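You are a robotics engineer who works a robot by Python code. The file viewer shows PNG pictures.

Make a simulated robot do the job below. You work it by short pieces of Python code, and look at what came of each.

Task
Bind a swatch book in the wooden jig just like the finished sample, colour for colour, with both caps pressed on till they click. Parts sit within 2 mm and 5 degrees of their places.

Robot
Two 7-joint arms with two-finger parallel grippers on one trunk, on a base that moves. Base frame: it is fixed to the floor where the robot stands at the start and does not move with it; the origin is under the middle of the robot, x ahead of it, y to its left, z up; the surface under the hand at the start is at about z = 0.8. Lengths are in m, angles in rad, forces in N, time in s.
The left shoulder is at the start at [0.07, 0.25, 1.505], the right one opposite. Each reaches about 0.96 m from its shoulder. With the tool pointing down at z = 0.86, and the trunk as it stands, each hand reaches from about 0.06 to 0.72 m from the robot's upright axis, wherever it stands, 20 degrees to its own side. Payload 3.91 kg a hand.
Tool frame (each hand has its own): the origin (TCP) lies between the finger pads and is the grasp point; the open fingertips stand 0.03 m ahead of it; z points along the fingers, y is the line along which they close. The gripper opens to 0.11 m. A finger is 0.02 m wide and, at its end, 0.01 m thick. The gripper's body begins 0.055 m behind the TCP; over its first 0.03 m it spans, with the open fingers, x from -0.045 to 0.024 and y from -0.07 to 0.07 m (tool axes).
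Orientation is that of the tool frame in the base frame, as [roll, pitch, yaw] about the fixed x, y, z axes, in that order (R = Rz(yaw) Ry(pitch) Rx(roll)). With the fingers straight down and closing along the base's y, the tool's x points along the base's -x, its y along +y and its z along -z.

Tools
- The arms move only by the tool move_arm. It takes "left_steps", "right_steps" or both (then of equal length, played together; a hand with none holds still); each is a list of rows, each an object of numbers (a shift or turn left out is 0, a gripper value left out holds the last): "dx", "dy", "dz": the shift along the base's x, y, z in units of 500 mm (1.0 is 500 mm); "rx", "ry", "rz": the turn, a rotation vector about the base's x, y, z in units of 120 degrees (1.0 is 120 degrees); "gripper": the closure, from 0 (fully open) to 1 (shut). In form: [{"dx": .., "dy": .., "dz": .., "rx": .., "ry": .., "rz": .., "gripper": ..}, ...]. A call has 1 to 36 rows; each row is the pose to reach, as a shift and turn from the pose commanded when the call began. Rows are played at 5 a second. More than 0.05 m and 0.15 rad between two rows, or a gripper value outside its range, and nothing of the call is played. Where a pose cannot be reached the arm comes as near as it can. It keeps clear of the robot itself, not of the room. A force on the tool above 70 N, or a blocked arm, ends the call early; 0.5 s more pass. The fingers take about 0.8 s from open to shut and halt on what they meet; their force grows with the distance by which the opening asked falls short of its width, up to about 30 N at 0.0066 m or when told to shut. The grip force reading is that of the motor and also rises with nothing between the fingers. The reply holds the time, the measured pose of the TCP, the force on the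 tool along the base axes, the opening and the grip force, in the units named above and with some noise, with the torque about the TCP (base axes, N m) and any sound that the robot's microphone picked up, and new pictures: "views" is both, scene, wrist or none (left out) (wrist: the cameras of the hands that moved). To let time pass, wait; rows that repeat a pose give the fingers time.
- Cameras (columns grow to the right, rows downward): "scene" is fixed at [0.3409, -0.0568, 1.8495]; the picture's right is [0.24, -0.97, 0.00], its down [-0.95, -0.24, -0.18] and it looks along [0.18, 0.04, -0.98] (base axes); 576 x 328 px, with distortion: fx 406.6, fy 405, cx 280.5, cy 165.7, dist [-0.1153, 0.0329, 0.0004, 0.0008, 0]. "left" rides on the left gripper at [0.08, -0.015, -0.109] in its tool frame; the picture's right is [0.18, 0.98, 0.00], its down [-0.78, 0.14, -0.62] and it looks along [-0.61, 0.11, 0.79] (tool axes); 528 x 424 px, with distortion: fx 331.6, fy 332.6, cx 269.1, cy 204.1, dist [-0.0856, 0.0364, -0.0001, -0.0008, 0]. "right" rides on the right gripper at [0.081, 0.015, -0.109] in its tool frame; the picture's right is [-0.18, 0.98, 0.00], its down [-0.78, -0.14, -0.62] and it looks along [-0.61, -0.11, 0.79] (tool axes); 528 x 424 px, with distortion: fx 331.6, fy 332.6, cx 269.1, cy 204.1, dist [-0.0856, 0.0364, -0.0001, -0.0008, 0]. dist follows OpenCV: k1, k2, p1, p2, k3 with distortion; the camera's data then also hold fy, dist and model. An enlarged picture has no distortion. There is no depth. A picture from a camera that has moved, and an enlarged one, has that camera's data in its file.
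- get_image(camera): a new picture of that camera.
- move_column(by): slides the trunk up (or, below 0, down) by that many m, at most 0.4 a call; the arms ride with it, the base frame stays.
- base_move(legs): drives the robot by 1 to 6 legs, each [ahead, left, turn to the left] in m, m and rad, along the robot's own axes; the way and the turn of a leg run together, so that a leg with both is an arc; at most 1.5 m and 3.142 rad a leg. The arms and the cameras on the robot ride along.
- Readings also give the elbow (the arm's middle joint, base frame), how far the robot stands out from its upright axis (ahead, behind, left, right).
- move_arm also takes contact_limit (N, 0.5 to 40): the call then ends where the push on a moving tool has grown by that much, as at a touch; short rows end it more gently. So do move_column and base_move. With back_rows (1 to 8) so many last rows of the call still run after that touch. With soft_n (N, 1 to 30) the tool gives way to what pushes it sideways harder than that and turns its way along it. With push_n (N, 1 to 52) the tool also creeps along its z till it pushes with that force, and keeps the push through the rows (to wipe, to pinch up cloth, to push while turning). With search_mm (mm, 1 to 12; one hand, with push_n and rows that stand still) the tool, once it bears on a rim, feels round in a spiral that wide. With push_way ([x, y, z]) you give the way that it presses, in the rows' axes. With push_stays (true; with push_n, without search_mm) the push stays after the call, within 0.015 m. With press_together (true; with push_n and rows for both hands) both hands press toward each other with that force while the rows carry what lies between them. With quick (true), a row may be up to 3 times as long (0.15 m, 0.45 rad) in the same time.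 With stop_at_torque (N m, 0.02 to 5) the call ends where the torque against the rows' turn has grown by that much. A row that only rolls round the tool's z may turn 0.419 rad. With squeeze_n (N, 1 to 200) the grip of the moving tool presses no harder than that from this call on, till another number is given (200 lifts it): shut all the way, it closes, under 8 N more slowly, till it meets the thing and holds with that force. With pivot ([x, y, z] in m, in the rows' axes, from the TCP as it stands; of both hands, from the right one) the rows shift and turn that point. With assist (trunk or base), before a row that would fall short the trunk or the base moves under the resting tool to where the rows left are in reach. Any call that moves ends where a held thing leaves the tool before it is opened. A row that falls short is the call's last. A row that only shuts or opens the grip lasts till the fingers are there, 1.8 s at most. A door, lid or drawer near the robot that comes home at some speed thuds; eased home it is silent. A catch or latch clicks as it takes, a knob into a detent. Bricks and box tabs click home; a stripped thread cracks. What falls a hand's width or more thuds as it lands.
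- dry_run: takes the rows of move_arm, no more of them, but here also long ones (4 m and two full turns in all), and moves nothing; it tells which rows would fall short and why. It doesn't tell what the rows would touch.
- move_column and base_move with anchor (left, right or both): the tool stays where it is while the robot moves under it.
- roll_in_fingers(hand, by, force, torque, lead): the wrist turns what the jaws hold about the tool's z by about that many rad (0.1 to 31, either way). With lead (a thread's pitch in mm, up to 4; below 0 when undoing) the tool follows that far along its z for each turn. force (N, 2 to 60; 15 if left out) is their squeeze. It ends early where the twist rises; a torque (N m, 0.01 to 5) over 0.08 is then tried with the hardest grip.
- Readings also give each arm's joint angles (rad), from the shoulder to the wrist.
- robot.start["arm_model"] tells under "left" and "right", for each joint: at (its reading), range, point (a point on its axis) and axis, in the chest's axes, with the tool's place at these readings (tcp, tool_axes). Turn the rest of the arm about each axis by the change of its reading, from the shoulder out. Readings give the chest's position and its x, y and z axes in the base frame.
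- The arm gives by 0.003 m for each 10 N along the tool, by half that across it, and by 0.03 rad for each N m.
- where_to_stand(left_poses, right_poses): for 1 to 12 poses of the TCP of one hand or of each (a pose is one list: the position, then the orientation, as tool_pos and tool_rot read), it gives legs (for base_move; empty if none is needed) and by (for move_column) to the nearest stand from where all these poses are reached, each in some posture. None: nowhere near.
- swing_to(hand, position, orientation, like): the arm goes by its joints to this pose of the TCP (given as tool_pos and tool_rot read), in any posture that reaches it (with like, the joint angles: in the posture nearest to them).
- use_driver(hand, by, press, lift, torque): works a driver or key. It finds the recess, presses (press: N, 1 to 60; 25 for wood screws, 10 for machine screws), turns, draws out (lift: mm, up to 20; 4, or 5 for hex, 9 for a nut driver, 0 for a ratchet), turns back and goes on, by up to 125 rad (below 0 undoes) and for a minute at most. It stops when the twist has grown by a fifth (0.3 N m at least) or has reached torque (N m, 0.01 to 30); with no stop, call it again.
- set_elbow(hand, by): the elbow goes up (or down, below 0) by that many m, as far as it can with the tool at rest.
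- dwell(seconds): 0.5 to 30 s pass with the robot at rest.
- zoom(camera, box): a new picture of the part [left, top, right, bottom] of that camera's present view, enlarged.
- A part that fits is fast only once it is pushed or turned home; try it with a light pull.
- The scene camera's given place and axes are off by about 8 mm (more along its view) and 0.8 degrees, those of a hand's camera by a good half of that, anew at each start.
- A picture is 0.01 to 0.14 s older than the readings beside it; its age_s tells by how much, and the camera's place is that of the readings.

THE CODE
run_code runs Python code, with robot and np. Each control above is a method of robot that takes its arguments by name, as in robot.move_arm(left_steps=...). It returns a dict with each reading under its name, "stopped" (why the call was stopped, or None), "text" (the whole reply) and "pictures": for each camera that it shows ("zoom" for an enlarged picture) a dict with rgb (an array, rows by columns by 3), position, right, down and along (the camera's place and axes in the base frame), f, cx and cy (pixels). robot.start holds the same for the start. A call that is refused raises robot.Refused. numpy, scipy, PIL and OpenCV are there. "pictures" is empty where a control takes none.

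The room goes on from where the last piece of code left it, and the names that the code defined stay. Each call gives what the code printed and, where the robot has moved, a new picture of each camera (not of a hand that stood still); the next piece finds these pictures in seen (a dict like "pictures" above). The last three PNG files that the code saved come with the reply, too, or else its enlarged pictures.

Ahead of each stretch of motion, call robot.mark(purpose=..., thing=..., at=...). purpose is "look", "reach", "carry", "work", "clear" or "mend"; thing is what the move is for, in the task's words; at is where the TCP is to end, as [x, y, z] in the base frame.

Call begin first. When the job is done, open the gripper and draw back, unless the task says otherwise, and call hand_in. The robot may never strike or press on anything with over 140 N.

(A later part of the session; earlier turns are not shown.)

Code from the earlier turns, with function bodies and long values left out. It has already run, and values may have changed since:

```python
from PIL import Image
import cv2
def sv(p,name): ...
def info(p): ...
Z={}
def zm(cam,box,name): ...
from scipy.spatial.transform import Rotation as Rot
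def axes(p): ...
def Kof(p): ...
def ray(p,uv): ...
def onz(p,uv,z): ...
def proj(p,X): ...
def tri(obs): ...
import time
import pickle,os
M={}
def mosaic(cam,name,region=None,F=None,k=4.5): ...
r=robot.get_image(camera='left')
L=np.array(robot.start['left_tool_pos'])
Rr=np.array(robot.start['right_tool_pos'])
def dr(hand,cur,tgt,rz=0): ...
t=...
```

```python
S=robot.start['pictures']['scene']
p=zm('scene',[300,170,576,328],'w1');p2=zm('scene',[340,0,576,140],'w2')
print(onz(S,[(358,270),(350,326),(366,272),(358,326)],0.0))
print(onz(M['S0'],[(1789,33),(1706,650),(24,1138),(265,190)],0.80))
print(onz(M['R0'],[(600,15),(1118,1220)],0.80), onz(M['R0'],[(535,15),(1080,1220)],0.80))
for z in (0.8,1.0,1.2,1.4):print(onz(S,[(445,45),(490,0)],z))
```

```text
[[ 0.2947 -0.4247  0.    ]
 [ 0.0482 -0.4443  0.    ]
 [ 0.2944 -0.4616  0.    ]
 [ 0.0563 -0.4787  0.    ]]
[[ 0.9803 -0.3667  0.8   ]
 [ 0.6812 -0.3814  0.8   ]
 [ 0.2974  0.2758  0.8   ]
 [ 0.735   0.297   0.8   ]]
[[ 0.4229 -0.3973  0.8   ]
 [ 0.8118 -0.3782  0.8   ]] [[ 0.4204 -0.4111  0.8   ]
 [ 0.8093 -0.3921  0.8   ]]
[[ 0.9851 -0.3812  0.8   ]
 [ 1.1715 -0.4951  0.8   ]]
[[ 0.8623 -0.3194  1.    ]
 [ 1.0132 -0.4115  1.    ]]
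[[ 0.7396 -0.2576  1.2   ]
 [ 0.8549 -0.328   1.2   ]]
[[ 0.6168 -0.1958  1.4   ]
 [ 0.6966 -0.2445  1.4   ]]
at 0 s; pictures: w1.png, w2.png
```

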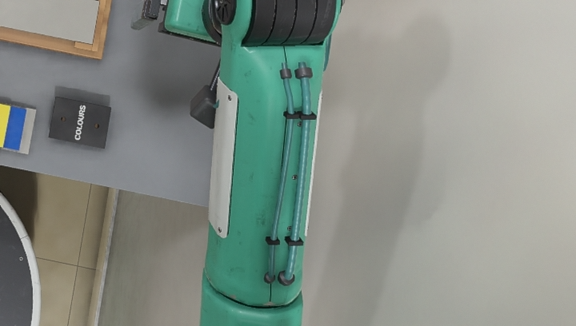

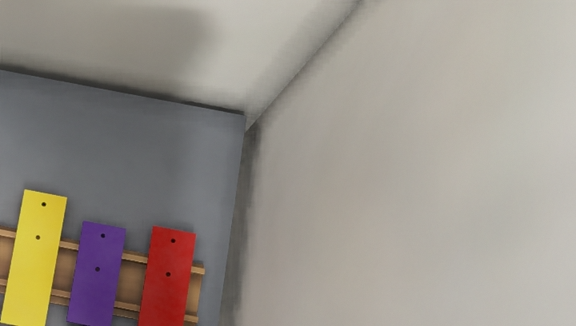

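```python
def drs(hand,cur,seq,off):
    rows=[]
    for t in seq:
        d=(np.array(t[:3])+off-cur)/0.5
        rows.append(dict(dx=d[0],dy=d[1],dz=d[2],rz=t[3]/120))
    print(hand,off,'->',robot.dry_run(**{hand+'_steps':rows})['text'])
for off in [np.array([0,-0.12,0.15]),np.array([0,-0.12,0.18])]:
    drs('left',L,[(0.70,0.22,0.845,3),(0.70,0.22,0.89,3),(0.52,-0.03,0.89,93),(0.52,-0.03,0.85,93),(0.52,-0.03,0.90,93),(0.467,0.2465,0.90,3),(0.467,0.2465,0.83,3),(0.52,0.01,0.87,3),(0.377,0.128,0.83,3)],off)
    drs('right',Rr,[(0.745,0.05,0.89,3),(0.745,0.05,0.845,3),(0.52,-0.02,0.89,93),(0.52,-0.02,0.84,93),(0.745,-0.135,0.845,3),(0.745,-0.305,0.845,3),(0.39,-0.2,0.9,93),(0.39,-0.2,0.84,93)],off)
```

```text
left [ 0.   -0.12  0.15] -> every row is in reach
right [ 0.   -0.12  0.15] -> every row is in reach
left [ 0.   -0.12  0.18] -> every row is in reach
right [ 0.   -0.12  0.18] -> every row is in reach
at 0 s; pictures: scene
```

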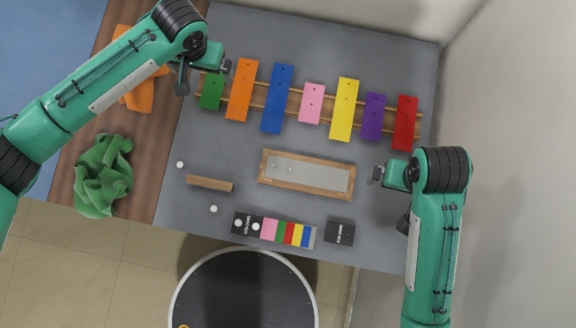

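```python
robot.mark(purpose='reach',thing='blue strip',at=[0.745,0.05,0.845])
r=robot.base_move(legs=[[-0.004,0.12,0]])
print(r['text']); ST=r
for cam,n in [('scene','S1'),('left','L1'),('right','R1')]:
    p=mosaic(cam,n,k=6 if cam=='scene' else 4.5)
def show(n,s=0.5,name=None):
    im=M[n]['rgb'];Image.fromarray(cv2.resize(im,None,fx=s,fy=s,interpolation=cv2.INTER_AREA)).save(name or n+'s.png')
show('L1');show('R1')
```

```text
time: 1.8
left_tool_pos: [0.6298, 0.3133, 1.0632]
left_tool_rot: [-3.14, -0.003, -3.141]
left_contact_force: [0.3, 0.1, -0.3]
left_ft_torque: [-0.02, -0.03, 0.0]
left_width: 0.1103
left_finger_force: 0.0
left_joint angles: [0.761, 0.445, -0.901, 1.395, 0.826, -1.635, 0.672]
left_elbow: [0.3323, 0.532, 1.2485]
right_tool_pos: [0.4899, -0.1376, 1.0739]
right_tool_rot: [-3.14, -0.002, 3.141]
right_contact_force: [0.6, 0.3, -0.1]
right_ft_torque: [-0.03, 0.02, 0.01]
right_width: 0.11
right_finger_force: 0.1
right_joint angles: [0.176, 0.251, -0.173, 1.888, 0.304, -2.005, 0.262]
right_elbow: [0.1519, -0.2257, 1.1251]
trunk travel left (down, up): [-0.94, 0.0]
robot x, y, heading: [-0.0039, 0.119, -0.001]
stands out: [0.69, 0.29, 0.498, 0.413]
chest position: [0.0002, 0.1238, 1.5041]
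chest axes: [[1.0, 0.0004, -0.0035], [-0.0004, 1.0, -0.0018], [0.0035, 0.0018, 1.0]]
at 2 s; pictures: scene, right, left, L1s.png, R1s.png
```

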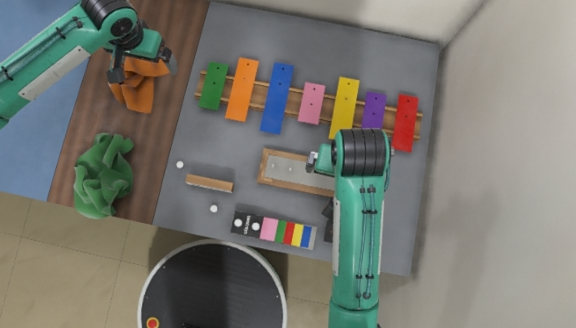

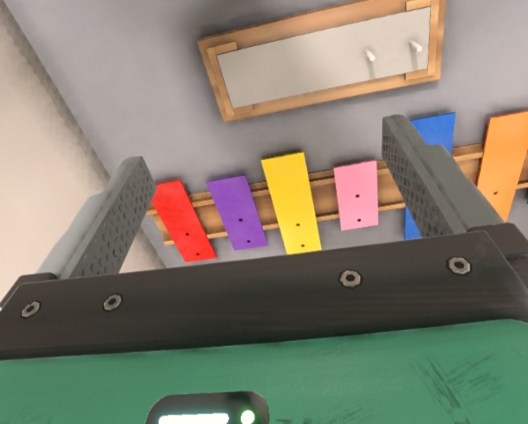

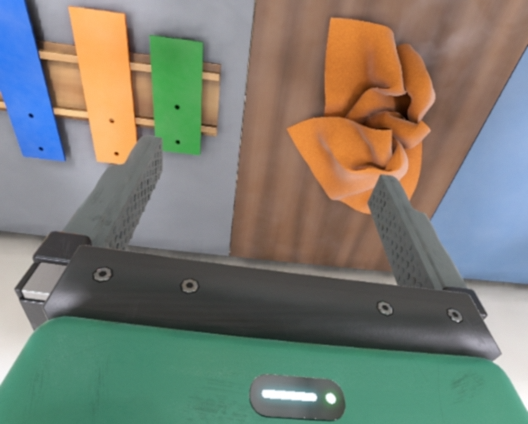

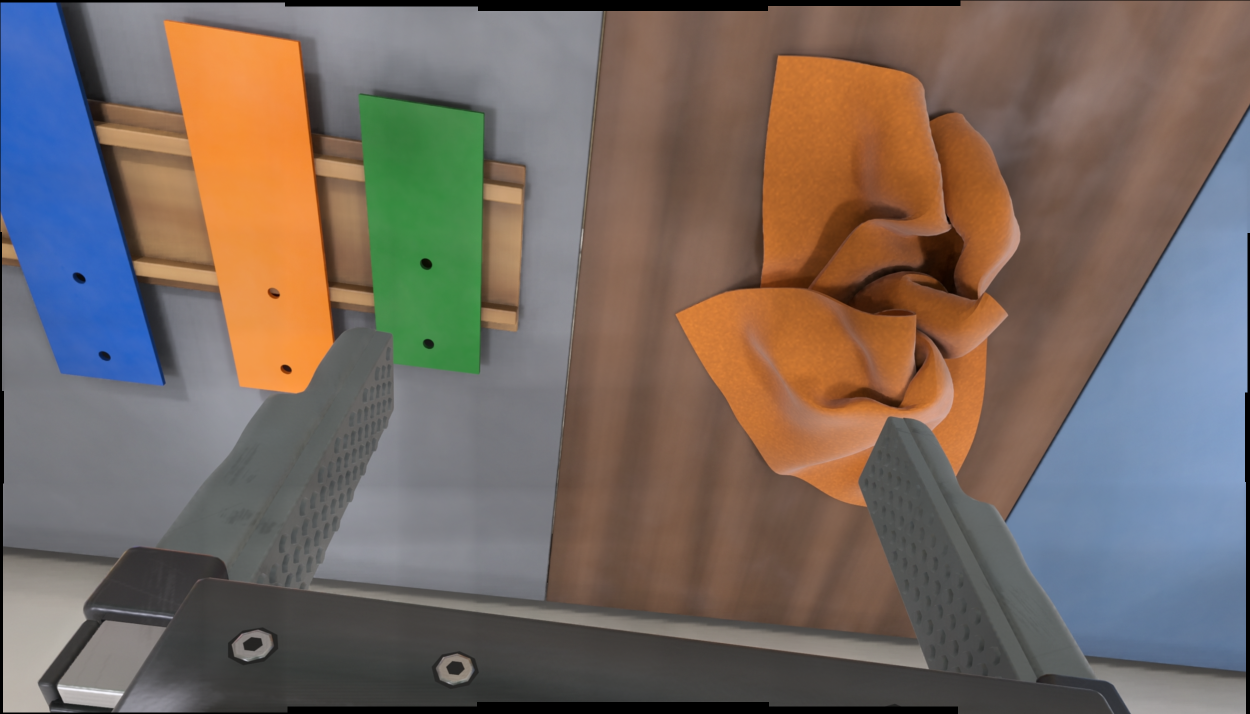

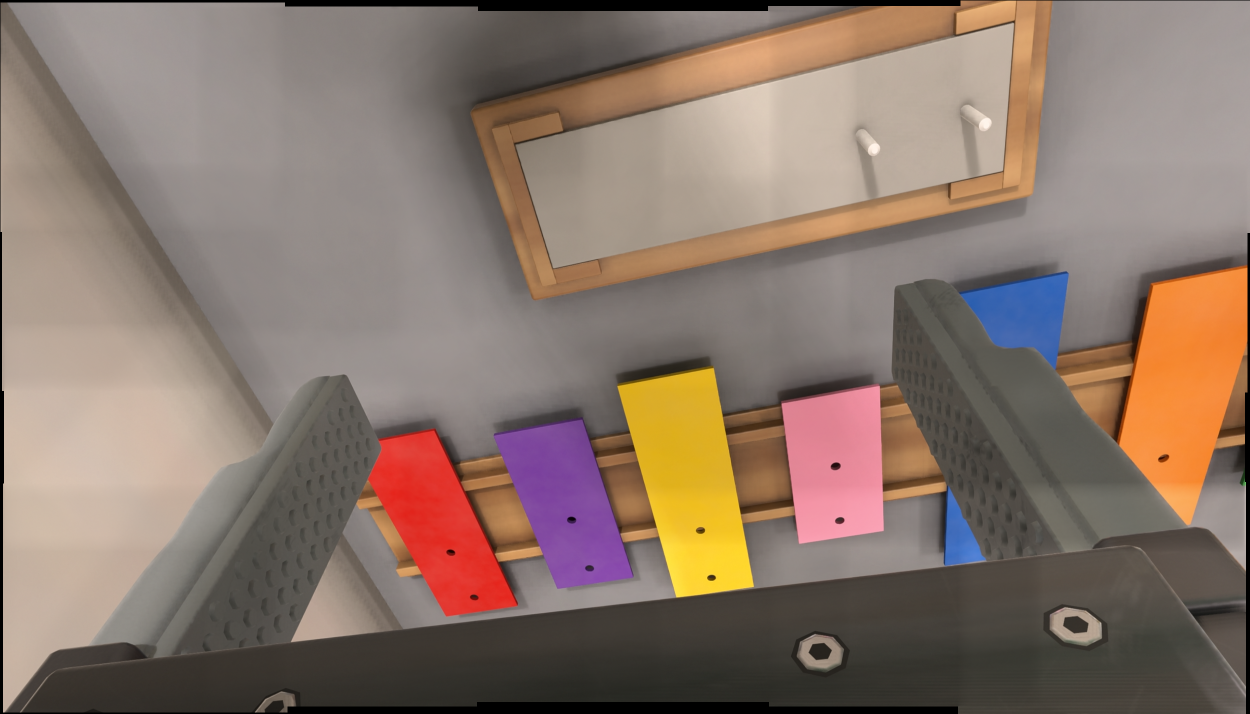

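```python
def Rm(rpy): return Rot.from_euler('xyz',rpy).as_matrix()
for n,st,h in [('L0',robot.start,'left'),('L1',ST,'left'),('R0',robot.start,'right'),('R1',ST,'right')]:
    p=M[n];R=Rm(st[h+'_tool_rot'])
    print(n,p['position'],R.T@(p['position']-st[h+'_tool_pos']),Rot.from_matrix(R.T@axes(p)).as_rotvec(),st[h+'_tool_pos'],st[h+'_tool_rot'])
for h in ['left','right']:print(seen[h]['position'],seen[h]['age_s'])
print(tri([(M['L0'],(1787,690)),(M['L1'],(1354,628))]),tri([(M['L0'],(2083,204)),(M['L1'],(1556,112))]),tri([(M['L0'],(2320,700)),(M['L1'],(1832,630))]))
print(robot.get_image(camera='right').keys())
```

```text
L0 [0.5544 0.1752 1.1728] [ 0.0805 -0.0149 -0.1068] [-0.5516 -0.4637  1.3366] [0.6346, 0.1902, 1.0658] [-3.142, -0.003, -3.141]
L1 [0.5506 0.3001 1.1737] [ 0.0795 -0.0133 -0.1102] [-0.5512 -0.461   1.3356] [0.6298, 0.3133, 1.0632] [-3.14, -0.003, -3.141]
R0 [ 0.4139 -0.2484  1.1807] [ 0.0807  0.0146 -0.108 ] [-0.4836 -0.5766  1.6776] [0.4944, -0.2631, 1.0725] [-3.141, -0.002, 3.141]
R1 [ 0.4091 -0.1232  1.1834] [ 0.081   0.0142 -0.1094] [-0.4832 -0.5764  1.677 ] [0.4899, -0.1376, 1.0739] [-3.14, -0.002, 3.141]
[0.5506 0.3001 1.1737] 0.043
[ 0.4091 -0.1232  1.1834] 0.023
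(array([0.723 , 0.354 , 0.7901]), array([0.0005, 0.0005])) (array([0.5922, 0.3714, 0.7939]), array([0.0004, 0.0004])) (array([0.6787, 0.4584, 0.8439]), array([0.0003, 0.0003]))
dict_keys(['stopped', 'text', 'taken', 'pictures'])
at 2 s; pictures: none, as the robot has not moved
```

```python
RD={'L0':robot.start,'R0':robot.start,'L1':ST,'R1':ST}
r=robot.move_column(by=-0.15)
print(r['text']); ST=r
for cam,n in [('left','L2'),('right','R2')]:
    p=mosaic(cam,n); RD[n]=r
show('L2');show('R2')
```

```text
time: 4.1
left_tool_pos: [0.6303, 0.3128, 0.9157]
left_tool_rot: [-3.142, -0.003, -3.141]
left_contact_force: [-0.3, 0.4, 0.5]
left_ft_torque: [0.0, 0.0, 0.01]
left_width: 0.1103
left_finger_force: 0.1
left_joint angles: [0.761, 0.445, -0.901, 1.393, 0.826, -1.635, 0.67]
left_elbow: [0.329, 0.5299, 1.0993]
right_tool_pos: [0.4908, -0.1422, 0.9242]
right_tool_rot: [-3.141, -0.002, 3.141]
right_contact_force: [0.1, -0.7, -0.3]
right_ft_torque: [-0.01, 0.02, -0.03]
right_width: 0.11
right_finger_force: 0.0
right_joint angles: [0.176, 0.251, -0.171, 1.89, 0.304, -2.007, 0.262]
right_elbow: [0.1553, -0.2236, 0.9781]
trunk travel left (down, up): [-0.79, 0.15]
robot x, y, heading: [-0.0039, 0.1186, -0.001]
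stands out: [0.69, 0.29, 0.496, 0.414]
chest position: [-0.0007, 0.122, 1.3552]
chest axes: [[1.0, -0.0001, -0.0032], [0.0001, 1.0, 0.0], [0.0032, 0.0, 1.0]]
at 4 s; pictures: scene, right, left, L2s.png, R2s.png
```

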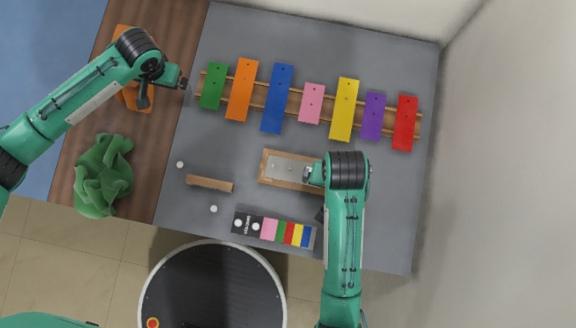

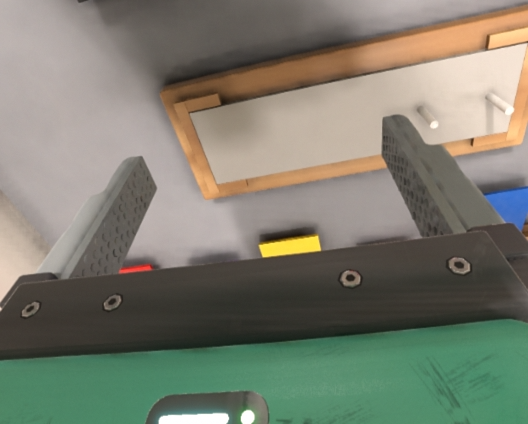

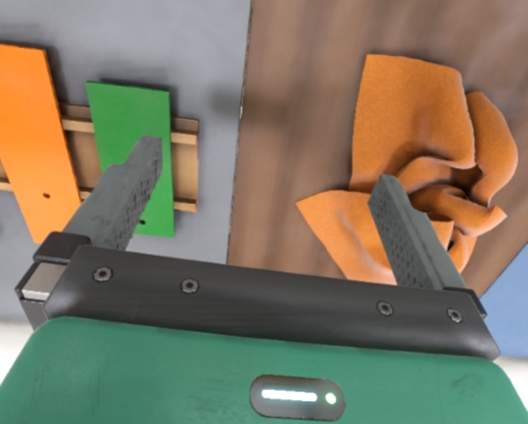

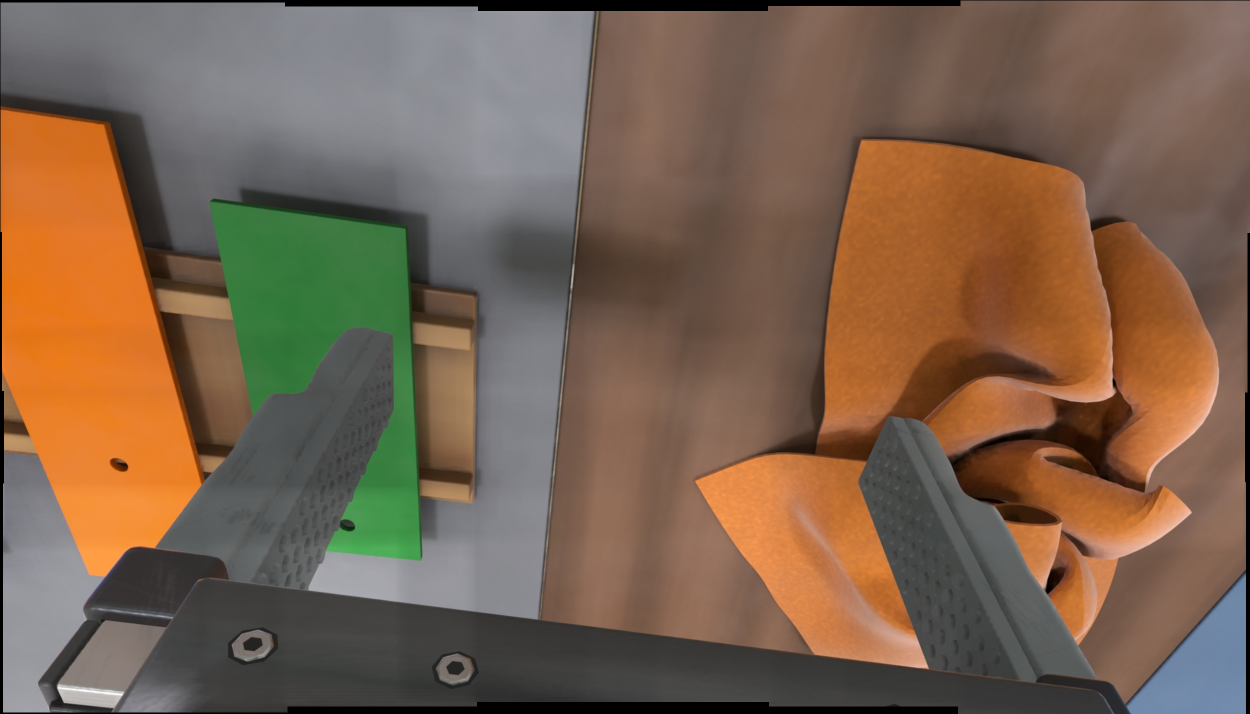

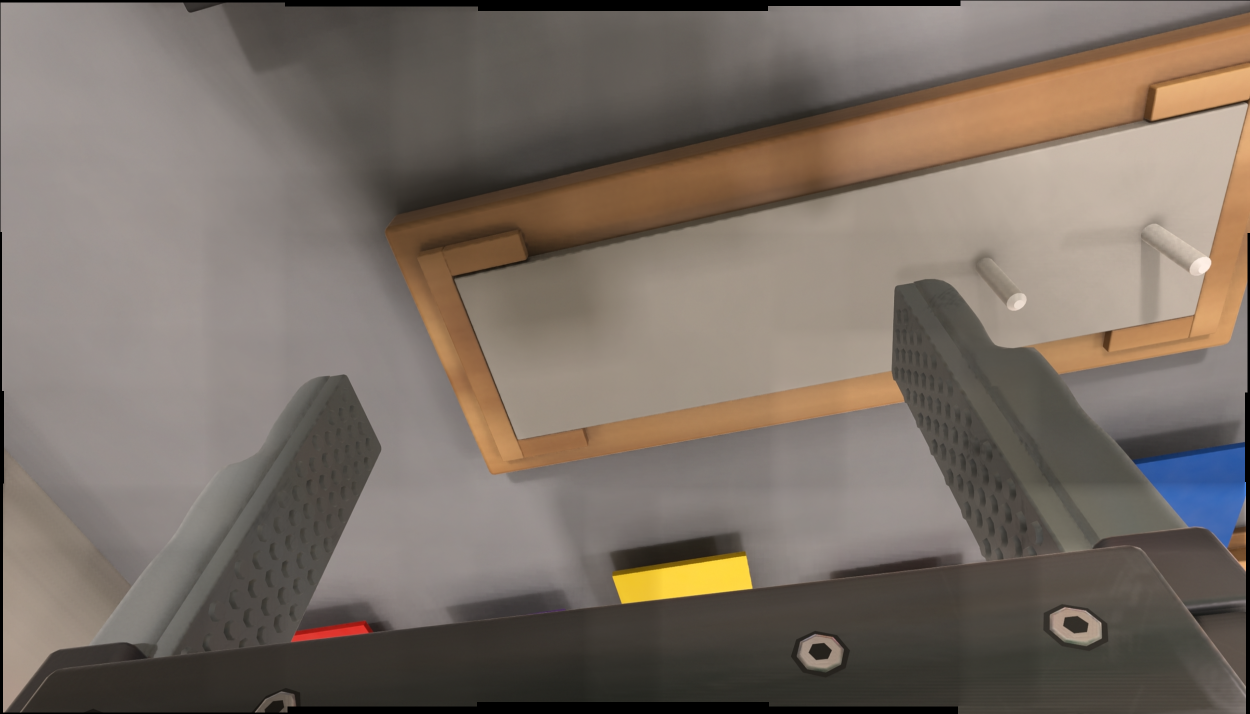

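```python
from scipy.ndimage import map_coordinates,gaussian_filter1d
from scipy.optimize import least_squares
def samp(im,pts):
    pts=np.asarray(pts,np.float32)
    return cv2.remap(im,pts[...,0],pts[...,1],cv2.INTER_LINEAR).astype(float)
def hole(p,uv,R=None):
    im=p['rgb'].astype(np.float32) if 'f32' not in p else p['f32']
    uv=np.array(uv,float)
    if R is None: R=14 if p['cam']=='scene' else 30
    for it in range(3):
        a=np.linspace(0,2*np.pi,48,endpoint=False);rr=np.arange(0,R,0.25)
        pts=uv+rr[None,:,None]*np.c_[np.cos(a),np.sin(a)][:,None,:]
        v=samp(im,pts);bg=np.median(v[:,-8:].reshape(-1,3),0)
        d=np.linalg.norm(v-bg,axis=2)*np.sign((bg-v).sum(2)+15)
        E=[]
        for i in range(48):
            idx=np.where(d[i]>0.17*np.linalg.norm(bg))[0]
            if len(idx)==0 or idx[-1]>=len(rr)-2: continue
            j=idx[-1];lv=d[i,max(0,j-12):j+1].max()*0.5
            k=np.where(d[i,:j+8]>lv)[0][-1]
            E.append(pts[i,k])
        E=np.array(E,np.float32)
        for _ in range(2):
            (cx,cy),(A,B),an=cv2.fitEllipse(E)
            c,s=np.cos(np.radians(an)),np.sin(np.radians(an));q=(E-[cx,cy])@np.array([[c,-s],[s,c]])
            e=(np.hypot(q[:,0]/(A/2),q[:,1]/(B/2))-1)*(A+B)/4
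            E=E[np.abs(e)<max(0.5,2.5*np.median(np.abs(e))*1.48)]
        uv=np.array([cx,cy])
    return uv,(round(A,1),round(B,1),round(float(e.std()),2),len(E))
OB={}
seeds={'S0':{'g2':(404,276),'o1':(609,161),'o2':(588,253),'b1':(822,190),'b2':(803,282),'p1':(1010,314),'p2':(992,408),'y1':(1219,280),'y2':(1202,374),'v1':(1385,369),'v2':(1370,463),'r1':(1583,383),'r2':(1569,478)},
'L0':{'p2':(236,415),'p1':(285,589),'b2':(657,624),'o2':(1029,653),'o1':(1022,796),'g2':(1336,597),'g1':(1309,748)},
'R0':{'r2':(1260,1050),'r1':(1290,1146),'v2':(1526,980),'v1':(1542,1083),'y2':(1790,1001),'y1':(1792,1102),'b2':(2419,918),'b1':(2384,1028)},
'L1':{'b2':(158,555),'b1':(208,711),'o2':(547,586),'o1':(572,738),'g2':(852,527),'g1':(857,687)},
'R1':{'r2':(901,1104),'r1':(948,1194),'v2':(1143,1040),'v1':(1179,1136),'y2':(1400,1060),'y1':(1423,1155),'p2':(1671,932),'p1':(1679,1041),'o2':(2327,916)},
'L2':{'o2':(238,929),'g1':(695,1050)}}
for v,d in seeds.items():
    OB[v]={}
    for k,uv in d.items():
        c,q=hole(M[v],uv,R=None if v in('S0','L2') else 21);OB[v][k]=c;print(v,k,c.round(1),q)
def sheet(items,name,half=24,sc=5,cols=6):
    T=[]
    for v,k,uv in items:
        im=M[v]['rgb'];A=np.array([[sc,0,half*sc-sc*uv[0]],[0,sc,half*sc-sc*uv[1]]],float)
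        t=cv2.warpAffine(im,A,(2*half*sc,2*half*sc),flags=cv2.INTER_CUBIC);c=half*sc
        for dx,dy in [(1,0),(-1,0),(0,1),(0,-1)]: cv2.line(t,(c+dx*5,c+dy*5),(c+dx*25,c+dy*25),(0,255,255),1)
        cv2.putText(t,f'{v} {k}',(3,14),0,0.5,(255,255,255),1);cv2.rectangle(t,(0,0),(2*c-1,2*c-1),(0,0,0),1)
        T.append(t)
    while len(T)%cols:T.append(np.zeros_like(T[0]))
    Image.fromarray(np.vstack([np.hstack(T[i:i+cols]) for i in range(0,len(T),cols)])).save(name)
man={'S0':{'Jfl':(736,712),'Jfr':(1225,809),'Jnr':(1202,943),'Jnl':(708,846),'P1':(761,776),'P2':(866,797)},
'R0':{'Jnr':(1581,160),'Jfr':(1606,433),'P2':(2390,160)},
'R1':{'Jnr':(1032,289),'Jfr':(1108,536),'Jnl':(2027,45),'Jfl':(2006,343),'P2':(1750,300),'P1':(1973,250)},
'R2':{'Jnr':(911,558),'Jfr':(1037,879),'Jnl':(2493,207),'Jfl':(2385,632),'P2':(2036,604),'P1':(2406,531)}}
sheet([(v,k,uv) for v,d in man.items() for k,uv in d.items()],'sh.png')
```

```text
S0 g2 [404.1 276.5] (12.0, 13.0, 0.09, 48)
S0 o1 [609.1 161.6] (11.8, 12.1, 0.11, 48)
S0 o2 [587.9 253.4] (12.0, 12.9, 0.1, 48)
S0 b1 [821.9 190.1] (11.8, 12.4, 0.09, 48)
S0 b2 [802.5 282.2] (12.4, 12.4, 0.1, 48)
S0 p1 [1010.3  314.5] (11.4, 12.3, 0.08, 48)
S0 p2 [992.1 408.5] (11.7, 12.6, 0.09, 48)
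S0 y1 [1218.7  280.1] (11.6, 12.4, 0.11, 48)
S0 y2 [1202.1  373.8] (12.0, 13.0, 0.07, 48)
S0 v1 [1385.2  368.7] (12.1, 12.6, 0.1, 48)
S0 v2 [1369.8  463.5] (12.5, 13.1, 0.06, 48)
S0 r1 [1582.7  383. ] (11.8, 12.7, 0.11, 48)
S0 r2 [1568.7  477.7] (12.4, 13.0, 0.07, 48)
L0 p2 [236.4 415.3] (19.6, 30.4, 0.11, 48)
L0 p1 [284.9 589.7] (17.4, 27.1, 0.13, 48)
L0 b2 [656.6 624.6] (18.7, 24.5, 0.11, 48)
L0 o2 [1028.6  652.7] (20.0, 22.7, 0.15, 46)
L0 o1 [1021.9  796.5] (17.1, 20.7, 0.14, 48)
L0 g2 [1336.5  597.2] (21.4, 22.6, 0.12, 48)
L0 g1 [1309.2  747.9] (18.4, 20.8, 0.1, 48)
R0 r2 [1260.2 1050.3] (13.3, 17.7, 0.09, 48)
R0 r1 [1289.9 1145.9] (11.8, 17.0, 0.1, 48)
R0 v2 [1526.2  980.1] (14.2, 18.7, 0.1, 48)
R0 v1 [1542.4 1083.1] (12.8, 17.9, 0.1, 48)
R0 y2 [1790.3 1001.4] (13.6, 19.4, 0.09, 48)
R0 y1 [1791.8 1102.7] (11.9, 18.2, 0.11, 48)
R0 b2 [2418.7  918. ] (13.1, 23.4, 0.12, 48)
R0 b1 [2384.2 1028.7] (11.8, 21.5, 0.1, 48)
L1 b2 [157.9 555.8] (17.6, 28.7, 0.1, 48)
L1 b1 [208.8 711.7] (15.7, 25.8, 0.11, 48)
L1 o2 [547.1 586.1] (19.0, 26.0, 0.1, 47)
L1 o1 [571.8 738.4] (16.6, 23.3, 0.14, 48)
L1 g2 [851.7 527.8] (21.1, 24.9, 0.11, 48)
L1 g1 [856.5 687.5] (18.4, 22.8, 0.1, 48)
R1 r2 [ 901.2 1104.9] (11.8, 17.6, 0.1, 48)
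R1 r1 [ 948.1 1194.5] (10.7, 16.7, 0.09, 48)
R1 v2 [1142.8 1039.9] (13.2, 18.0, 0.11, 48)
R1 v1 [1178.7 1136.2] (11.9, 17.3, 0.11, 48)
R1 y2 [1400.6 1060.4] (13.2, 18.0, 0.12, 48)
R1 y1 [1422.6 1155.2] (11.6, 17.0, 0.11, 48)
R1 p2 [1670.9  932.3] (14.6, 19.8, 0.1, 48)
R1 p1 [1679.1 1040.8] (13.0, 18.6, 0.1, 48)
R1 o2 [2326.8  916.3] (13.5, 23.1, 0.15, 48)
L2 o2 [237.8 929.1] (23.0, 38.6, 0.14, 48)
L2 g1 [ 693.5 1050.2] (22.0, 33.3, 0.21, 32)
at 4 s; pictures: sh.png
```

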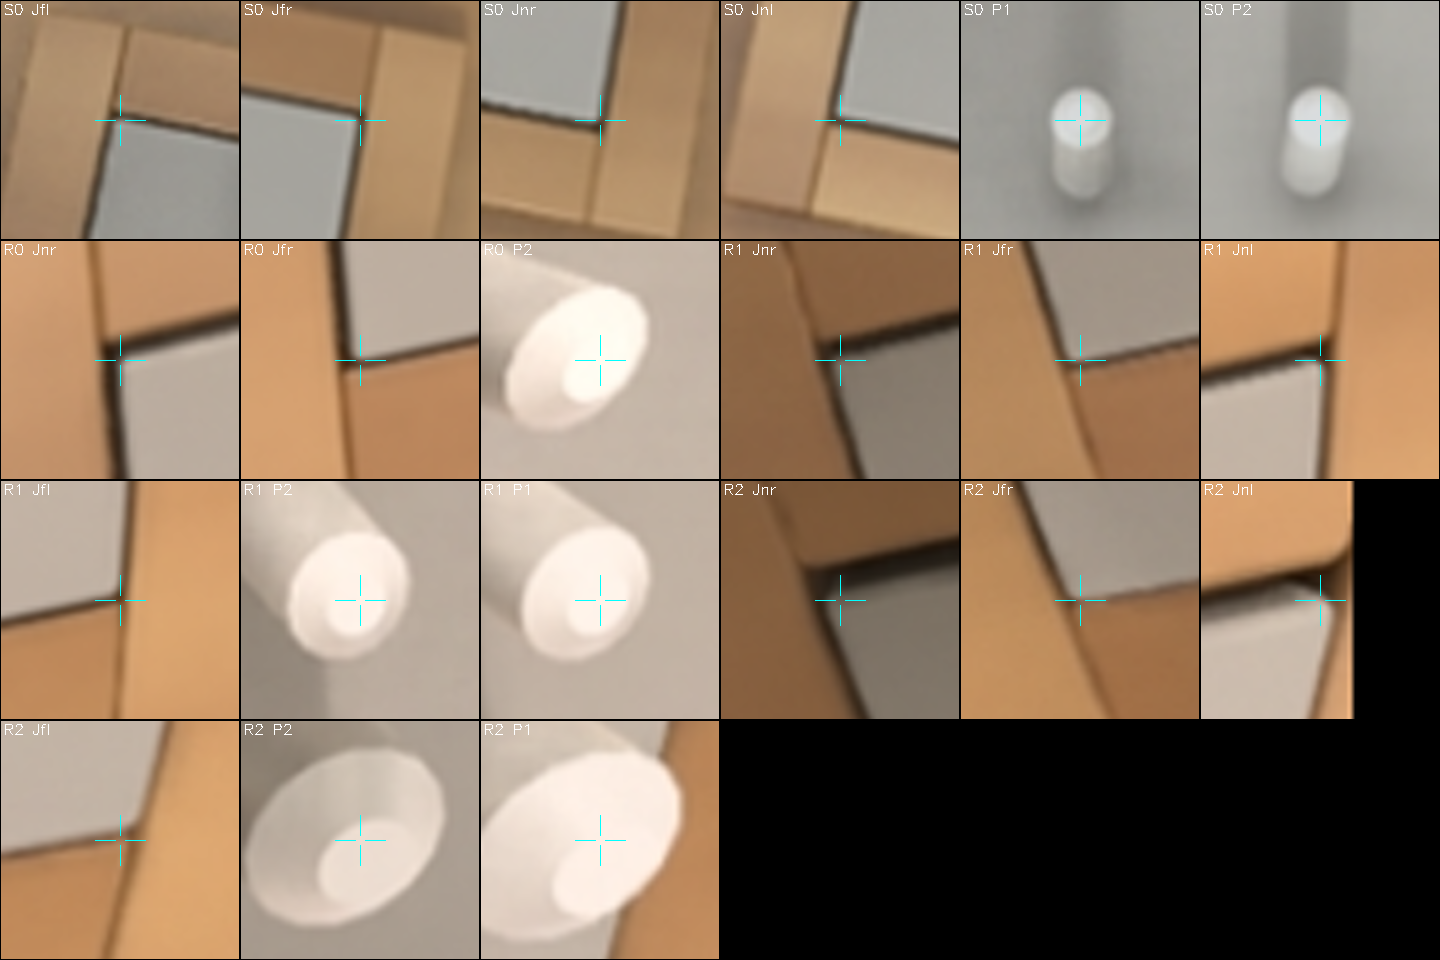

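```python
off={'S0':{'Jfl':(-.2,0),'Jfr':(-.4,-.8),'Jnr':(-.2,1),'Jnl':(.2,0),'P1':(.2,-.3),'P2':(-.2,-.5)},
'R0':{'Jnr':(-.4,-.4),'Jfr':(-1.4,.8),'P2':(-4.6,-.4)},
'R1':{'Jnr':(-1.8,0),'Jfr':(-1.2,.8),'Jnl':(.6,-1.2),'Jfl':(-.4,-.6),'P2':(-2.4,-.8),'P1':(-2.8,-1.2)},
'R2':{'Jnr':(-1.2,-1.2),'Jfr':(.4,0),'Jnl':(3.4,-.6),'Jfl':(3.2,-2.6),'P2':(-2.8,-.6),'P1':(-5.2,1.2)}}
for v,d in man.items():
    for k,uv in d.items(): OB.setdefault(v,{})[k]=np.array(uv)+off[v][k]
del OB['L2']['g1']
OB['L0'].update(gfl=(1396.5,805),gnl=(1506,316),gnr=(1273,282))
OB['L1'].update(gfl=(959,748),gnl=(967,229),gnr=(719,191))
OB['L2'].update(gfl=(841,1120),gnl=(810,459),gnr=(421,403))
def campose(v,x):
    p=M[v];return p['position']+x[:3],axes(p)@Rot.from_rotvec(x[3:]).as_matrix()
def pj(p,C,R,X):
    c=(np.asarray(X)-C)@R;return c[...,:2]/c[...,2:]*p['f']+[p['cx'],p['cy']]
CAL={};PT={};HE={}
def BA(verbose=True):
    V=list(OB);cnt={}
    for v in V:
        for k in OB[v]:cnt.setdefault(k,[]).append(v)
    Ks=[k for k in cnt if len(cnt[k])>=2]
    X0=np.array([PT[k] if k in PT else tri([(CAL.get(v,M[v]),OB[v][k]) for v in cnt[k]])[0] for k in Ks])
    ix={k:i for i,k in enumerate(Ks)}
    hs=[k for k in Ks if k[0] in 'gobpyvr']
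    def un(x): return x[:12].reshape(2,6),x[12:12+6*len(V)].reshape(-1,6),x[12+6*len(V):].reshape(-1,3)
    def f(x,rep=False):
        he,cv,X=un(x);r=[he[:,:3].ravel()/0.003,he[:,3:].ravel()/0.006]
        for i,v in enumerate(V):
            C,R=campose(v,cv[i]);ks=[k for k in OB[v] if k in ix]
            e=pj(M[v],C,R,X[[ix[k] for k in ks]])-np.array([OB[v][k] for k in ks])
            s=np.array([0.35 if (len(k)==2 and k[0] in 'gobpyvrc') else (0.6 if k[0]=='P' else 1.0) for k in ks])
            r.append((e/s[:,None]).ravel())
            if M[v]['cam']=='scene': r+= [cv[i,:3]/0.01,cv[i,3:]/0.015];d=cv[i]
            else:
                h=he[0 if M[v]['cam']=='left' else 1]
                d=np.r_[cv[i,:3]-axes(M[v])@h[:3],cv[i,3:]-h[3:]]
                r+=[d[:3]/0.0008,d[3:]/0.001]
            if rep:print(v,'rms',np.sqrt((e**2).mean()).round(2),'worst',ks[np.abs(e).max(1).argmax()],np.abs(e).max().round(1),'pose res',(d*1000).round(1))
        z=X[[ix[k] for k in hs],2];r.append((z-z.mean())/0.0001)
        z=X[[ix[k] for k in ['Jfl','Jfr','Jnl','Jnr']],2];r.append((z-z.mean())/0.0001)
        r.append([(X[ix['P1'],2]-X[ix['P2'],2])/0.0001])
        return np.concatenate(r)
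    s=least_squares(f,np.r_[np.zeros(12+6*len(V)),X0.ravel()],x_scale=0.001,loss='soft_l1',f_scale=2.5)
    he,cv,X=un(s.x);f(s.x,verbose)
    sd=np.sqrt(np.diag(np.linalg.inv(s.jac.T@s.jac)));hsd,_,Xs=un(sd)
    HE['left'],HE['right']=he
    for i,v in enumerate(V):
        C,R=campose(v,cv[i]);CAL[v]=dict(M[v],position=C,right=R[:,0],down=R[:,1],along=R[:,2])
    for k in Ks:PT[k]=X[ix[k]]
    print('HE',(he*1000).round(1),(hsd*1000).round(1),'sd P1',Xs[ix['P1']])
BA()
for k in sorted(PT):print(k,PT[k])
for c in 'gobpyvrP':
    d=PT[c+'1']-PT[c+'2'];print(c,np.linalg.norm(d).round(5),np.degrees(np.arctan2(d[1],d[0])).round(2))
print([np.linalg.norm(PT[a]-PT[b]).round(4) for a,b in [('Jfl','Jfr'),('Jnl','Jnr'),('Jfl','Jnl'),('Jfr','Jnr')]])
```

```text
S0 rms 0.17 worst Jnl 0.5 pose res [-1.9  2.5 10.  -3.6  5.6  5.4]
L0 rms 0.28 worst gnr 1.0 pose res [-0.1 -0.3  0.6  0.1 -0.1 -0.6]
R0 rms 0.13 worst Jfr 0.4 pose res [-0.4 -0.1  0.6 -0.6 -0.1  0.5]
L1 rms 0.34 worst gfl 0.8 pose res [ 0.6 -0.1 -0.5 -0.2  0.6 -0.2]
R1 rms 0.23 worst Jnl 0.8 pose res [ 0.6  0.1 -0.8  0.4 -0.2 -0.3]
L2 rms 0.53 worst gnr 1.1 pose res [-0.9  0.3  0.1  0.2 -0.5  0.7]
R2 rms 0.2 worst Jnl 0.6 pose res [ 0.1  0.  -0.1 -0.   0.1 -0.3]
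HE [[ -0.6  -1.5  -7.    1.9  -1.3  -1.9]
 [  2.    0.7   8.6 -11.4  -9.4  -3.1]] [[2.4 2.3 3.5 2.5 2.9 3. ]
 [2.4 2.3 3.5 2.5 2.7 2.8]] sd P1 [0.0028 0.0022 0.0033]
Jfl [0.5458 0.0231 0.8132]
Jfr [ 0.5547 -0.1941  0.8132]
Jnl [0.4853 0.0205 0.8132]
Jnr [ 0.4944 -0.1966  0.8132]
P1 [0.5164 0.0039 0.8377]
P2 [ 0.5183 -0.0415  0.8377]
b1 [0.7924 0.0437 0.8093]
b2 [0.7471 0.0418 0.8093]
g1 [0.7522 0.2198 0.8093]
g2 [0.7069 0.218  0.8093]
gfl [0.7659 0.2481 0.8093]
gnl [0.6316 0.2427 0.8093]
gnr [0.6338 0.1878 0.8093]
o1 [0.7827 0.1416 0.8093]
o2 [0.7374 0.1399 0.8093]
p1 [ 0.7546 -0.0534  0.8093]
p2 [ 0.7092 -0.0552  0.8093]
r1 [ 0.7841 -0.3116  0.8093]
r2 [ 0.7389 -0.3135  0.8093]
v1 [ 0.7696 -0.2236  0.8093]
v2 [ 0.7243 -0.2255  0.8093]
y1 [ 0.7931 -0.1418  0.8093]
y2 [ 0.7476 -0.1437  0.8093]
g 0.04539 2.2
o 0.04541 2.17
b 0.04533 2.31
p 0.04536 2.3
y 0.04545 2.39
v 0.04532 2.41
r 0.04529 2.4
P 0.04548 92.38
[np.float64(0.2174), np.float64(0.2173), np.float64(0.0605), np.float64(0.0604)]
at 4 s; pictures: none, as the robot has not moved
```

```python
fm={'L0':{'An':(783,666),'Af':(787,818),'Bn':(1778,832),'Bf':(1716,964),'s1':(505,1289),'s2':(910,1336)},
'R0':{'An':(693,748),'Af':(764,898),'Bn':(1789,572),'Bf':(1784,748),'s3':(1640,1302),'s4':(2151,1249)}}
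sheet([(v,k,uv) for v,d in fm.items() for k,uv in d.items()],'sh.png',half=40,sc=3)
# nominal camera pose in the tool frame
NOM={}
for h,vs in [('left',['L0','L1','L2']),('right',['R0','R1','R2'])]:
    t=np.mean([Rm(RD[v][h+'_tool_rot']).T@(M[v]['position']-RD[v][h+'_tool_pos']) for v in vs],0)
    R=Rot.from_matrix([Rm(RD[v][h+'_tool_rot']).T@axes(M[v]) for v in vs]).mean().as_matrix()
    print(h,t,R.T)
    NOM[h]=(np.array([0.0805,-0.0146 if h=='left' else 0.0146,-0.109]),R)
def toolcam(p,he=None):
    t,R=NOM[p['cam']]
    if he is None: he=HE[p['cam']]
    R2=R@Rot.from_rotvec(he[3:]).as_matrix()
    return dict(p,position=t+R@he[:3],right=R2[:,0],down=R2[:,1],along=R2[:,2])
for v in fm:
  for he in [np.zeros(6),None]:
    tc=toolcam(M[v],he)
    print(v,onz(tc,[fm[v][k] for k in ['An','Af','Bn','Bf']],0.03))
```

```text
left [ 0.0795 -0.0146 -0.1081] [[ 0.1788  0.9839  0.0005]
 [-0.7747  0.1411 -0.6163]
 [-0.6065  0.1099  0.7875]]
right [ 0.0814  0.0151 -0.1085] [[-0.1772  0.9842 -0.0007]
 [-0.7755 -0.1401 -0.6156]
 [-0.6059 -0.1085  0.7881]]
L0 [[ 0.0031 -0.0513  0.03  ]
 [-0.0154 -0.0512  0.03  ]
 [ 0.0023  0.0564  0.03  ]
 [-0.0165  0.0563  0.03  ]]
L0 [[ 0.006  -0.0544  0.03  ]
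 [-0.0131 -0.0543  0.03  ]
 [ 0.0054  0.0567  0.03  ]
 [-0.0139  0.0566  0.03  ]]
R0 [[ 0.0137 -0.0596  0.03  ]
 [-0.0061 -0.0596  0.03  ]
 [ 0.0131  0.0541  0.03  ]
 [-0.0068  0.0542  0.03  ]]
R0 [[ 0.0089 -0.0578  0.03  ]
 [-0.0103 -0.058   0.03  ]
 [ 0.0086  0.0516  0.03  ]
 [-0.0106  0.0517  0.03  ]]
at 4 s; pictures: sh.png
```

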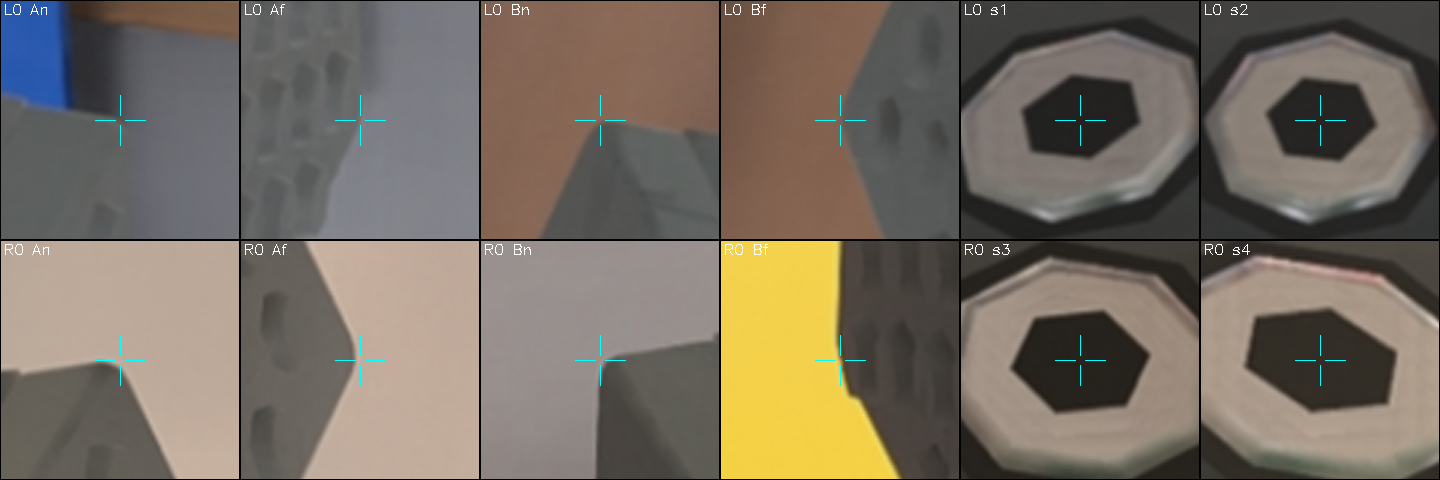

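```python
FT={'left':('L0',np.array([(784,666),(787,818),(1778,831.5),(1716,964)],float)),'right':('R0',np.array([(693,747.5),(764,898),(1789,571.5),(1783,748)],float))}
Rn=np.array([[0.178,0.984,0.0],[-0.7751,0.1402,-0.616],[-0.6062,0.1096,0.7878]]).T
u,s_,vt=np.linalg.svd(Rn);Rn=u@vt
NOM['left']=(NOM['left'][0],Rn);NOM['right']=(NOM['right'][0],np.diag([1,-1,1])@Rn@np.diag([-1,1,1]))
def BA(verbose=True):
    V=list(OB);cnt={}
    for v in V:
        for k in OB[v]:cnt.setdefault(k,[]).append(v)
    Ks=[k for k in cnt if len(cnt[k])>=2]
    X0=np.array([PT[k] if k in PT else tri([(CAL.get(v) or guess(v),OB[v][k]) for v in cnt[k]])[0] for k in Ks])
    ix={k:i for i,k in enumerate(Ks)}
    hs=[k for k in Ks if k[0] in 'gobpyvr']
    def un(x): return x[:12].reshape(2,6),x[15:15+6*len(V)].reshape(-1,6),x[15+6*len(V):].reshape(-1,3)
    pre={v:(axes(M[v]),[k for k in OB[v] if k in ix]) for v in V}
    def f(x,rep=False):
        he,cv,X=un(x);r=[he[:,:3].ravel()/np.tile([0.003,0.003,0.005],2),he[:,3:].ravel()/0.007,x[12:15]/[0.0005,0.0003,0.0005]]
        F=np.array([[1,-1,1],[-1,-1,1],[1,1,1],[-1,1,1]])*(np.array([0.0097,0.055,0.03])+x[12:15])
        for j,h in enumerate(['left','right']):
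            t,R=NOM[h];e=pj(M[FT[h][0]],t+R@he[j,:3],R@Rot.from_rotvec(he[j,3:]).as_matrix(),F)-FT[h][1];r.append(e.ravel()/1.5)
            if rep:print(h,'fingers',np.abs(e).max().round(1),x[12:15])
        for i,v in enumerate(V):
            R0,ks=pre[v];C=M[v]['position']+cv[i,:3];R=R0@Rot.from_rotvec(cv[i,3:]).as_matrix()
            e=pj(M[v],C,R,X[[ix[k] for k in ks]])-np.array([OB[v][k] for k in ks])
            s=np.array([0.35 if (len(k)==2 and k[0] in 'gobpyvrc') else (0.6 if k[0]=='P' else 1.2) for k in ks])
            r.append((e/s[:,None]).ravel())
            if M[v]['cam']=='scene': r+= [cv[i,:3]/0.01,cv[i,3:]/0.015];d=cv[i]
            else:
                h=he[0 if M[v]['cam']=='left' else 1]
                d=np.r_[cv[i,:3]-R0@h[:3],cv[i,3:]-h[3:]]
                r+=[d[:3]/0.0008,d[3:]/0.001]
            if rep:print(v,'rms',np.sqrt((e**2).mean()).round(2),'worst',ks[np.abs(e).max(1).argmax()],np.abs(e).max().round(1),'pose res',(d*1000).round(1))
        z=X[[ix[k] for k in hs],2];r.append((z-z.mean())/0.0001)
        z=X[[ix[k] for k in ['Jfl','Jfr','Jnl','Jnr']],2];r.append((z-z.mean())/0.0001)
        r.append([(X[ix['P1'],2]-X[ix['P2'],2])/0.0001])
        return np.concatenate(r)
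    s=least_squares(f,np.r_[np.zeros(15+6*len(V)),X0.ravel()],x_scale=0.001,max_nfev=8)
    s=least_squares(f,s.x,x_scale=0.001,loss='soft_l1',f_scale=2.5,max_nfev=15)
    he,cv,X=un(s.x);f(s.x,verbose)
    sd=np.sqrt(np.diag(np.linalg.inv(s.jac.T@s.jac)));hsd,_,Xs=un(sd)
    HE['left'],HE['right']=he
    for i,v in enumerate(V):
        C,R=campose(v,cv[i]);CAL[v]=dict(M[v],position=C,right=R[:,0],down=R[:,1],along=R[:,2])
    for k in Ks:PT[k]=X[ix[k]]
    print('HE',(he*1000).round(1).tolist(),'sd P1',Xs[ix['P1']])
def guess(v):
    p=M[v];h=HE[p['cam']];R0=axes(p);R=R0@Rot.from_rotvec(h[3:]).as_matrix()
    return dict(p,position=p['position']+R0@h[:3],right=R[:,0],down=R[:,1],along=R[:,2])
BA()
for k in sorted(PT):print(k,PT[k])
for c in 'bP':
    d=PT[c+'1']-PT[c+'2'];print(c,np.linalg.norm(d).round(5),np.degrees(np.arctan2(d[1],d[0])).round(2))
zs=PT['b1'][2]
print('rails at blue',onz(CAL['S0'],[(862,306),(860,321),(835,440),(833,455)],zs-0.003))
print('rails at green',onz(CAL['L0'],[(1486,688),(1483,712),(1547,457),(1541,485)],zs-0.003))
print('blue',onz(CAL['S0'],[(770,149),(887,171),(802,590),(681,566)],zs))
print('table',tri([(CAL['L0'],(1787,690)),(CAL['L1'],(1354,628)),(CAL['L2'],(1392,962))]))
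sheet([('L2','gnl',(810,459)),('L2','gnr',(421,403)),('L2','o',(215,250)),('R2','y',(1226,1150)),('R2','guide',(1045,490)),('R2','guide',(2300,200))],'sh.png',half=60,sc=3,cols=3)
```

```text
left fingers 1.6 [-0.0001 -0.     -0.0001]
right fingers 0.8 [-0.0001 -0.     -0.0001]
S0 rms 0.19 worst Jnl 0.7 pose res [-3.5  9.9  3.9 -3.9 10.7  2.3]
L0 rms 0.29 worst gnr 0.8 pose res [-0.1  0.8  0.5 -0.   0.3 -0. ]
R0 rms 0.12 worst Jfr 0.4 pose res [-0.   0.1  0.5 -0.4  0.1  0.3]
L1 rms 0.41 worst gfl 1.0 pose res [ 0.2 -0.1 -0.8 -0.   0.6  0.1]
R1 rms 0.24 worst Jnl 0.8 pose res [ 0.7 -0.3 -1.5  0.1 -0.4 -0.3]
L2 rms 0.59 worst gnr 1.0 pose res [-1.   0.1  0.8  0.  -0.7  0.5]
R2 rms 0.2 worst Jnl 0.6 pose res [ 0.2 -0.6  0.2 -0.1 -0.2 -0. ]
HE [[-1.2, -4.8, -8.1, 1.0, 0.3, -6.1], [5.3, -0.3, 7.1, -11.2, -9.9, -6.1]] sd P1 [0.0007 0.0005 0.0013]
Jfl [0.5434 0.0246 0.8153]
Jfr [ 0.5529 -0.1911  0.8153]
Jnl [0.4834 0.0219 0.8153]
Jnr [ 0.4929 -0.1937  0.8153]
P1 [0.5143 0.0056 0.8396]
P2 [ 0.5163 -0.0395  0.8396]
b1 [0.7881 0.0454 0.8115]
b2 [0.7431 0.0435 0.8114]
g1 [0.7474 0.2199 0.8114]
g2 [0.7025 0.218  0.8115]
gfl [0.7608 0.248  0.8115]
gnl [0.6278 0.2421 0.8115]
gnr [0.6302 0.1878 0.8115]
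o1 [0.778  0.1425 0.8114]
o2 [0.733  0.1407 0.8114]
p1 [ 0.7509 -0.0509  0.8115]
p2 [ 0.7059 -0.0528  0.8115]
r1 [ 0.7814 -0.3075  0.8115]
r2 [ 0.7364 -0.3095  0.8115]
v1 [ 0.7665 -0.22    0.8114]
v2 [ 0.7215 -0.222   0.8115]
y1 [ 0.7895 -0.1386  0.8114]
y2 [ 0.7444 -0.1406  0.8115]
b 0.04499 2.45
P 0.04511 92.53
rails at blue [[0.7398 0.015  0.8085]
 [0.7327 0.0142 0.8085]
 [0.6756 0.012  0.8085]
 [0.6686 0.0112 0.8085]]
rails at green [[0.7219 0.2639 0.8085]
 [0.7291 0.2651 0.8085]
 [0.6582 0.2617 0.8085]
 [0.6652 0.2623 0.8085]]
blue [[0.8017 0.0731 0.8115]
 [0.8042 0.0189 0.8115]
 [0.6043 0.0097 0.8115]
 [0.6021 0.064  0.8115]]
table (array([0.712 , 0.35  , 0.7972]), array([0.0002, 0.0004, 0.0003]))
at 4 s; pictures: sh.png
```

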